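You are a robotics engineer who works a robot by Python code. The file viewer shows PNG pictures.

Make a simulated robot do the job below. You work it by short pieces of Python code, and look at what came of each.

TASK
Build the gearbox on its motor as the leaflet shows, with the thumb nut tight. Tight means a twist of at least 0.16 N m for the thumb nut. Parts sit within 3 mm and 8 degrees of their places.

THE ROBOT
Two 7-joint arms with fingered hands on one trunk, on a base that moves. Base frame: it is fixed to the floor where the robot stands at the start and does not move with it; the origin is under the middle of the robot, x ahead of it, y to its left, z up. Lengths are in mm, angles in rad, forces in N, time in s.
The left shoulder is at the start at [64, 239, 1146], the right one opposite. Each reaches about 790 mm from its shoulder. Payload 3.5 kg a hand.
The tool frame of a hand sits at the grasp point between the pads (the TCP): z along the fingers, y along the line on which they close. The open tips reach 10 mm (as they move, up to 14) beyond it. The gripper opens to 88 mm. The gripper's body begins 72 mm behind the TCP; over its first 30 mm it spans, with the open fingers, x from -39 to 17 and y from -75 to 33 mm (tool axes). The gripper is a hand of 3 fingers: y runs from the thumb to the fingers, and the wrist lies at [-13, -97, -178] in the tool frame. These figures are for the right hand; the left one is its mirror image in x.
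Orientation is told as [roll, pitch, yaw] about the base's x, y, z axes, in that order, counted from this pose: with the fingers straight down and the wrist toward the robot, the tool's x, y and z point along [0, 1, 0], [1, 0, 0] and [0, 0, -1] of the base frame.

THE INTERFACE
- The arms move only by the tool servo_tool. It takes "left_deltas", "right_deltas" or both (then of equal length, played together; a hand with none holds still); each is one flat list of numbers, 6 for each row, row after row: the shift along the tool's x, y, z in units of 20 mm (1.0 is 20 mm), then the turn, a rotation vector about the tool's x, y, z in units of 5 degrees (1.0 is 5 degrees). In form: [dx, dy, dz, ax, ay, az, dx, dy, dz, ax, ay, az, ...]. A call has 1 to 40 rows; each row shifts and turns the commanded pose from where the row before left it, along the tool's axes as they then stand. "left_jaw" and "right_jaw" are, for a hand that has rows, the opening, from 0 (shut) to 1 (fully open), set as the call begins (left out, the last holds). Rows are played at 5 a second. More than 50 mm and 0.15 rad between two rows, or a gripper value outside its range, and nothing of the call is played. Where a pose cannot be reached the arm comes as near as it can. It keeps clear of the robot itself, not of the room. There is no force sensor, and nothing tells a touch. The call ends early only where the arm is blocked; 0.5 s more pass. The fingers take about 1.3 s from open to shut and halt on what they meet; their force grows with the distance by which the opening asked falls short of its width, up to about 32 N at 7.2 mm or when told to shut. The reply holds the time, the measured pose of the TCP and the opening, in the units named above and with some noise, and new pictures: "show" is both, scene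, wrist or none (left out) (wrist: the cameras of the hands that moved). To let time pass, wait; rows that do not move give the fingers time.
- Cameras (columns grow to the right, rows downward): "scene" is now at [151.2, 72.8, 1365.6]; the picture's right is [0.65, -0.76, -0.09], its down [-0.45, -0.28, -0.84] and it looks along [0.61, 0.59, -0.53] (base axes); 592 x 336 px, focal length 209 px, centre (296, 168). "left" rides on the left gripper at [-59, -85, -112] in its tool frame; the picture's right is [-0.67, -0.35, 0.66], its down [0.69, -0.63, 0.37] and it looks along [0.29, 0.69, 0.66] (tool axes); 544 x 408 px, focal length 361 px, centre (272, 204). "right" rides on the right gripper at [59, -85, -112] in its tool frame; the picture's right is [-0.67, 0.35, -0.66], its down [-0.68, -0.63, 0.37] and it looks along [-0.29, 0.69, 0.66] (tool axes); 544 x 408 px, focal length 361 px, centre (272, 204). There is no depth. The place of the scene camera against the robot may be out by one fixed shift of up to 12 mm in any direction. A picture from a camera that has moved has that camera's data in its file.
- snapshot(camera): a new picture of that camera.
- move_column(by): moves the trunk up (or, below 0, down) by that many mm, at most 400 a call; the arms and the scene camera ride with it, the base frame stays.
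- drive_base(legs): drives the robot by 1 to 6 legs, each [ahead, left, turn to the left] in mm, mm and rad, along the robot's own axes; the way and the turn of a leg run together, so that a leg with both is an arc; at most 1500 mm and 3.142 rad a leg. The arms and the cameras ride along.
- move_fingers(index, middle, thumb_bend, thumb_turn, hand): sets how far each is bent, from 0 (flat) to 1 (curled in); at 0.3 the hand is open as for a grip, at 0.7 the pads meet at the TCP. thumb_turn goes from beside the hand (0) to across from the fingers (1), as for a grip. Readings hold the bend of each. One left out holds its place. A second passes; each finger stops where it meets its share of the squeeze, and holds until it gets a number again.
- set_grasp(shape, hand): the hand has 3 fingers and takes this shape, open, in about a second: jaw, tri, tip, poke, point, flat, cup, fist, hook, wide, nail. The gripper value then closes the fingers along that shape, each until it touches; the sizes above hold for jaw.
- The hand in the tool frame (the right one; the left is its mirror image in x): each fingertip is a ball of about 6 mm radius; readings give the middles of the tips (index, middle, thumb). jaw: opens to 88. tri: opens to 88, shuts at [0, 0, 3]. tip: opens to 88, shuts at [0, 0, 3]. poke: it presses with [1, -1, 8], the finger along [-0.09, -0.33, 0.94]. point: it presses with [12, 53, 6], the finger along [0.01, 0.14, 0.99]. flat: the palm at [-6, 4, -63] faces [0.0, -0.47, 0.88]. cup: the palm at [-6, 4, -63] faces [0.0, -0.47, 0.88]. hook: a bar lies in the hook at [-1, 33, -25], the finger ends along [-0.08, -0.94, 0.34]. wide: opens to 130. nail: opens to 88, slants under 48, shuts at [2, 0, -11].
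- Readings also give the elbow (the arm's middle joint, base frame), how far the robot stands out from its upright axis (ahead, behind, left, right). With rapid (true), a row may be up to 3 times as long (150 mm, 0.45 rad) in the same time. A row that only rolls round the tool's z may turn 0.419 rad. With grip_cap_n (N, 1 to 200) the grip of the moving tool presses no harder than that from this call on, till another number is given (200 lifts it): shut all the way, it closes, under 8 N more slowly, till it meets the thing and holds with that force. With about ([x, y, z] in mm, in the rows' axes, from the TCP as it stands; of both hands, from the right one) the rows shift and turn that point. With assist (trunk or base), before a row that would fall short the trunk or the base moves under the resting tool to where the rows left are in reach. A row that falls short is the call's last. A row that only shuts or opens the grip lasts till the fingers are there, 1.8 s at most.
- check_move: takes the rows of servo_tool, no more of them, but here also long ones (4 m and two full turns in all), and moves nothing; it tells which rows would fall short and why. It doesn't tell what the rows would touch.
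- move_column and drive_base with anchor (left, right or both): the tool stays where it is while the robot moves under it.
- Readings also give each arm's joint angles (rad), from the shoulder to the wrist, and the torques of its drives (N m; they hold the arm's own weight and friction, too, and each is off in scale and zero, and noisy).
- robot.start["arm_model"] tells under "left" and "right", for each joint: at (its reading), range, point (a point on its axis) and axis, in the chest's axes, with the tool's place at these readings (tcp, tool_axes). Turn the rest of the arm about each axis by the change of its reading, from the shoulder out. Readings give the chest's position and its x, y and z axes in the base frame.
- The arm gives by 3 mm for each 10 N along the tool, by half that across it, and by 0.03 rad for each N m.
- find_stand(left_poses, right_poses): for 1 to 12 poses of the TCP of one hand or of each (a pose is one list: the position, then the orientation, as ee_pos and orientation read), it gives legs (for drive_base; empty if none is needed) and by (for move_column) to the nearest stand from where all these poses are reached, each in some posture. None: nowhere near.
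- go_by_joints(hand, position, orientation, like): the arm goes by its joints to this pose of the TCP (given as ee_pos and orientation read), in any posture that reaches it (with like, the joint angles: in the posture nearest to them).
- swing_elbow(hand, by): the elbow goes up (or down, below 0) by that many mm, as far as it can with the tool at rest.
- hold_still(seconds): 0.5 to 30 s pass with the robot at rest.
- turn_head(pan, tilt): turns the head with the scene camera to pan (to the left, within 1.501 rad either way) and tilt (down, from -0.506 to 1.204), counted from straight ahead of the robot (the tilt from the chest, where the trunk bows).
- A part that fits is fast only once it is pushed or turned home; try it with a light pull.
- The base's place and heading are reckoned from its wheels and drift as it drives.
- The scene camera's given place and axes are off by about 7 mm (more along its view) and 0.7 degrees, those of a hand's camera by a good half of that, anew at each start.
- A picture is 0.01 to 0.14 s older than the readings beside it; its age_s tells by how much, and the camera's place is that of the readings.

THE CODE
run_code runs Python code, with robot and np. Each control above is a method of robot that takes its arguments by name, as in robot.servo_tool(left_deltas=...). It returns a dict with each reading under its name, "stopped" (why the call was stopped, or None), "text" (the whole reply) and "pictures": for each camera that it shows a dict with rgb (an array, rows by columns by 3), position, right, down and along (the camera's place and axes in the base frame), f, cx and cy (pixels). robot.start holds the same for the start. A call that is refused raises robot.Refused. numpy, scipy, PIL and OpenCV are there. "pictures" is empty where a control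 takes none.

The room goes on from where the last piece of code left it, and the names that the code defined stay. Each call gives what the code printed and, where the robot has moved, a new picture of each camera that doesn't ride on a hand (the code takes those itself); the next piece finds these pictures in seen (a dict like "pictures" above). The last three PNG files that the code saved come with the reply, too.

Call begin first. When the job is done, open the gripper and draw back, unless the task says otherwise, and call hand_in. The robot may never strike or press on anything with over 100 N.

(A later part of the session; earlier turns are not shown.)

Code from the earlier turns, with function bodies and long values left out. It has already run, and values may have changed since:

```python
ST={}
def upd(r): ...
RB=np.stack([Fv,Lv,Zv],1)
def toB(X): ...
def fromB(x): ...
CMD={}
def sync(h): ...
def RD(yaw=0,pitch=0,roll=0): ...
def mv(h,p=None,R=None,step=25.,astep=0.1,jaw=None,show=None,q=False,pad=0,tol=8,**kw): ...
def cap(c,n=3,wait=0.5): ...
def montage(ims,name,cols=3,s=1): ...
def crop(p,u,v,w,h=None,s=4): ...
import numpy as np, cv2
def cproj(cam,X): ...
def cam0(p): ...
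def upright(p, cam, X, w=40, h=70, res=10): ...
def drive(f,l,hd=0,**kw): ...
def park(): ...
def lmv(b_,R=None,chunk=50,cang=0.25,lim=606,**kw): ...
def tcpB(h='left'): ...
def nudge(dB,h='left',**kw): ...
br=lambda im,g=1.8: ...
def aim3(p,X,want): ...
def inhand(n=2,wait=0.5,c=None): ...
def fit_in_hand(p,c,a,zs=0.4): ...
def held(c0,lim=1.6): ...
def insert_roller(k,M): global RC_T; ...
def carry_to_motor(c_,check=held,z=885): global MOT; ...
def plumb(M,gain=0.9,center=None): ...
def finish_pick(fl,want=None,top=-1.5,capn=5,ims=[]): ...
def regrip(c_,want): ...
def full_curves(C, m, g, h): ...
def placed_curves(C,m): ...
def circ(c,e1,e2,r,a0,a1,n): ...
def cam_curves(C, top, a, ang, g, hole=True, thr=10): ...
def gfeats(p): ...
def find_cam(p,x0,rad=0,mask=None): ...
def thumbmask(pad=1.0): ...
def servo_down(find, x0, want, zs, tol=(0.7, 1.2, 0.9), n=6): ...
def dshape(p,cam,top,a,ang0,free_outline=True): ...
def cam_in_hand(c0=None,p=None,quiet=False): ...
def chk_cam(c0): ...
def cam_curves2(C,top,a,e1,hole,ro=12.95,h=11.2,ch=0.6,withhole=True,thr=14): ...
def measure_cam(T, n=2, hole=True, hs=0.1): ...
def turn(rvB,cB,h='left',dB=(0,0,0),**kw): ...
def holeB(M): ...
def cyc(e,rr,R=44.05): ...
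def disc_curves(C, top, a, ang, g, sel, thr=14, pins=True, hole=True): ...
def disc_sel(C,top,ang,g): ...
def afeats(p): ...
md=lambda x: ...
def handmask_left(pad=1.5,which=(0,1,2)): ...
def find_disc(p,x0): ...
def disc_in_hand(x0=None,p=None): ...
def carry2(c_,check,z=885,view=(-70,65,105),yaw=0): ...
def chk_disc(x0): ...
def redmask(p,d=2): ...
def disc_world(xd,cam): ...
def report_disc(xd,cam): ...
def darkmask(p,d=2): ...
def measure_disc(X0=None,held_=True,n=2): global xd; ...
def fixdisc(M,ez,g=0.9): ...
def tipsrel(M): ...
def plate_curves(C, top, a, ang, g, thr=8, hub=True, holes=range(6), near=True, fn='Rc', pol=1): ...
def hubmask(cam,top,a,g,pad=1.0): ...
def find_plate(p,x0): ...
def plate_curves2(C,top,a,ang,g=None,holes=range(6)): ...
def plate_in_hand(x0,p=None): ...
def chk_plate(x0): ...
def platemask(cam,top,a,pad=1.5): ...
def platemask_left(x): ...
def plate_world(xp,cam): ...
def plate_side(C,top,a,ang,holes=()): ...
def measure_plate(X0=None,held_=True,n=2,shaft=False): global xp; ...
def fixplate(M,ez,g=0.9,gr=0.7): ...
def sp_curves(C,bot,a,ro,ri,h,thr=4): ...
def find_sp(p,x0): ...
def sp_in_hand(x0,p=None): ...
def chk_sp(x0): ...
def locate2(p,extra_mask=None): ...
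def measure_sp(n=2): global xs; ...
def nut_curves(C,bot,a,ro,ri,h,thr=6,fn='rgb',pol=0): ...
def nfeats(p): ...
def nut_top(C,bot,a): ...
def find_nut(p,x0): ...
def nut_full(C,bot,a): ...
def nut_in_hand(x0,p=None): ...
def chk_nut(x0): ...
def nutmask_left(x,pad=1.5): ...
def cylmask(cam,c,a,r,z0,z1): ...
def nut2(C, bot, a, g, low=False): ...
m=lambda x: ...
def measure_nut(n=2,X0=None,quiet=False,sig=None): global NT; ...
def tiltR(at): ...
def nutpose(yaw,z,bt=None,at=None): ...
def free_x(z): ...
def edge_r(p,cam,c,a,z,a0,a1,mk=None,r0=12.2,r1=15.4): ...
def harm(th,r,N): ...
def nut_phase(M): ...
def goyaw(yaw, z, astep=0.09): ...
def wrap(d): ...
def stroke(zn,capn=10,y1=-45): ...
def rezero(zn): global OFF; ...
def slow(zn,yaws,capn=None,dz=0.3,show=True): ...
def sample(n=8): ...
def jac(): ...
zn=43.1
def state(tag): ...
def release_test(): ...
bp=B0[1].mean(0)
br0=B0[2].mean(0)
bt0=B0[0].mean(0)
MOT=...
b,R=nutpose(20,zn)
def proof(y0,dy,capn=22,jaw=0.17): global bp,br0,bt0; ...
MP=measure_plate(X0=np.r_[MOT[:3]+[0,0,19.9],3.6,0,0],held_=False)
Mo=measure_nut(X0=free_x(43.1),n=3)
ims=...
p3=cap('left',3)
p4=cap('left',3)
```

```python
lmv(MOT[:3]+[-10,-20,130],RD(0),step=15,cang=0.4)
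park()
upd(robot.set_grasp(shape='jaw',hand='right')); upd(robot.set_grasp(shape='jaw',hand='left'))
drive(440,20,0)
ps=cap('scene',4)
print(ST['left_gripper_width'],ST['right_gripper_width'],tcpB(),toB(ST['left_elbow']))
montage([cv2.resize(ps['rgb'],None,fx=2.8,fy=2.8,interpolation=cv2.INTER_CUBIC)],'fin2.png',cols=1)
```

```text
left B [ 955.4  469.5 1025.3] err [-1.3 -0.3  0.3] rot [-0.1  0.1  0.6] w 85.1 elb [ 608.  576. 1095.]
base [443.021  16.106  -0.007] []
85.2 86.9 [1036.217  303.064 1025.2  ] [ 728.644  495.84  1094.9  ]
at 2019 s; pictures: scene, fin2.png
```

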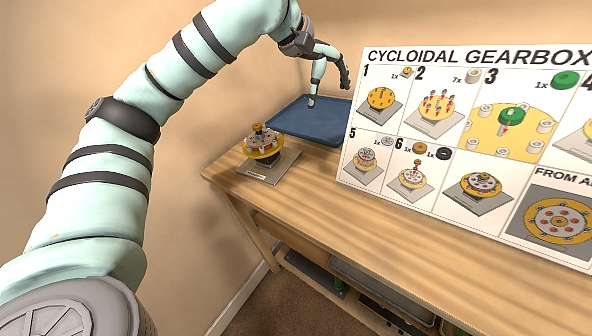

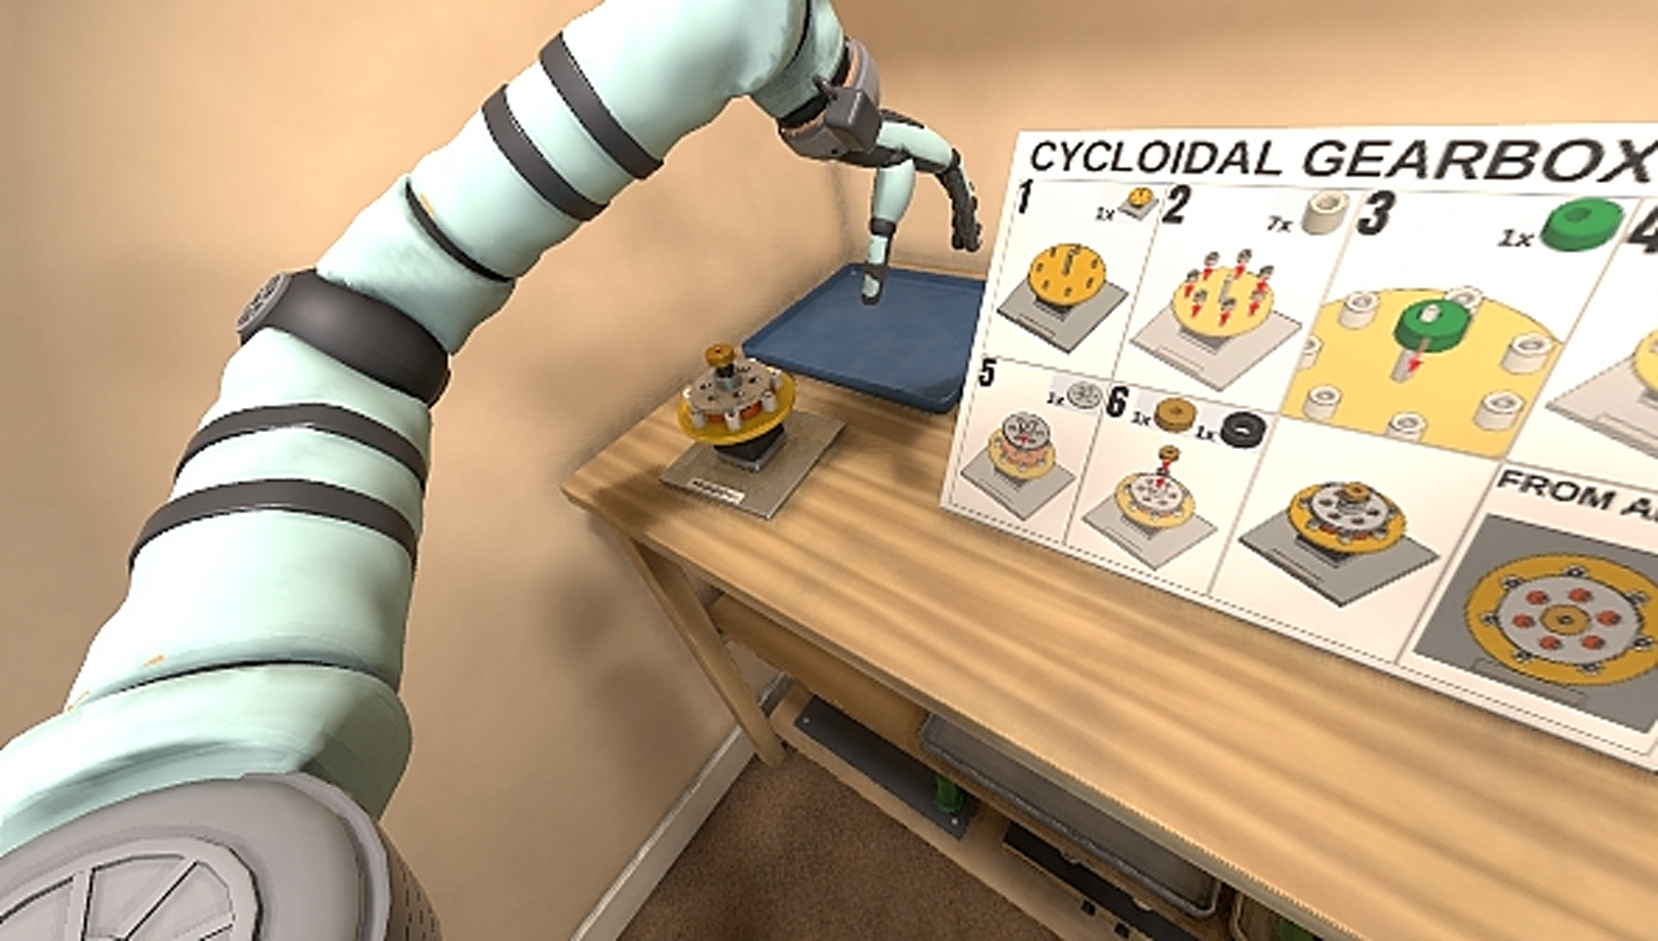

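```python
print('fingertips B',[(tcpB()+RB.T@CMD['left'][1]@np.array(t)).round(0) for t in ST['left_fingertips']])
b=tcpB(); lmv(b+[-40,70,10],step=15)
drive(260,16,0)
ps=cap('scene',4); s0=robot.start['pictures']['scene']
print(tcpB(),toB(ST['left_elbow']))
montage([cv2.resize(s0['rgb'],None,fx=1.6,fy=1.6,interpolation=cv2.INTER_CUBIC),cv2.resize(ps['rgb'],None,fx=1.6,fy=1.6,interpolation=cv2.INTER_CUBIC)],'fin3.png',cols=2)
```

```text
fingertips B [array([1083.,  286., 1023.]), array([1087.,  300., 1022.]), array([ 989.,  316., 1024.])]
left B [ 994.4  372.5 1034.4] err [-1.8 -0.6 -0.8] rot [-0.  -0.1 -0. ] w 85.2 elb [ 661.  529. 1110.]
base [258.376  19.303  -0.005] []
[ 813.429  372.521 1033.3  ] [ 481.852  527.397 1111.9  ]
at 2024 s; pictures: scene, fin3.png
```

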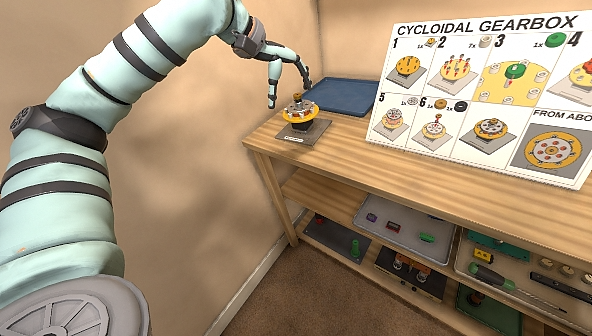

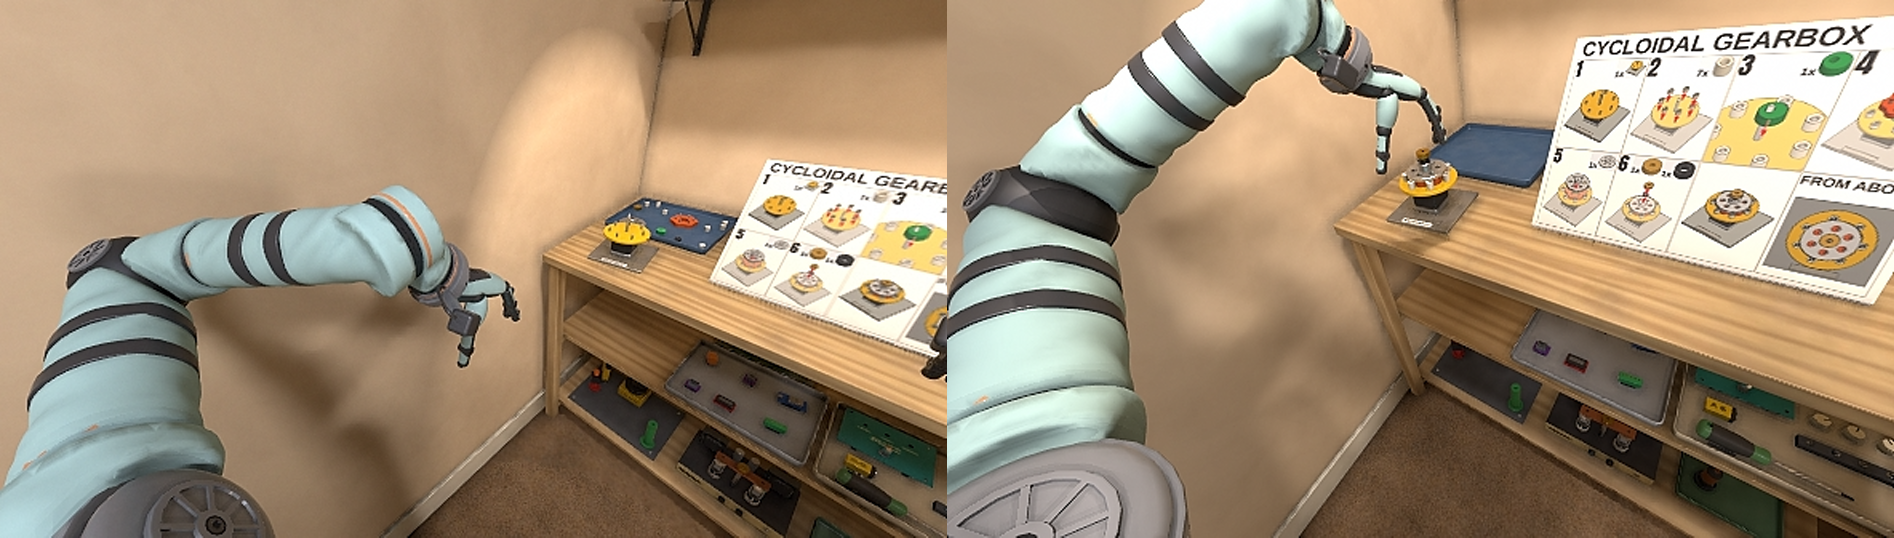

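Request:
hand_in()

```text
Handed in.
```

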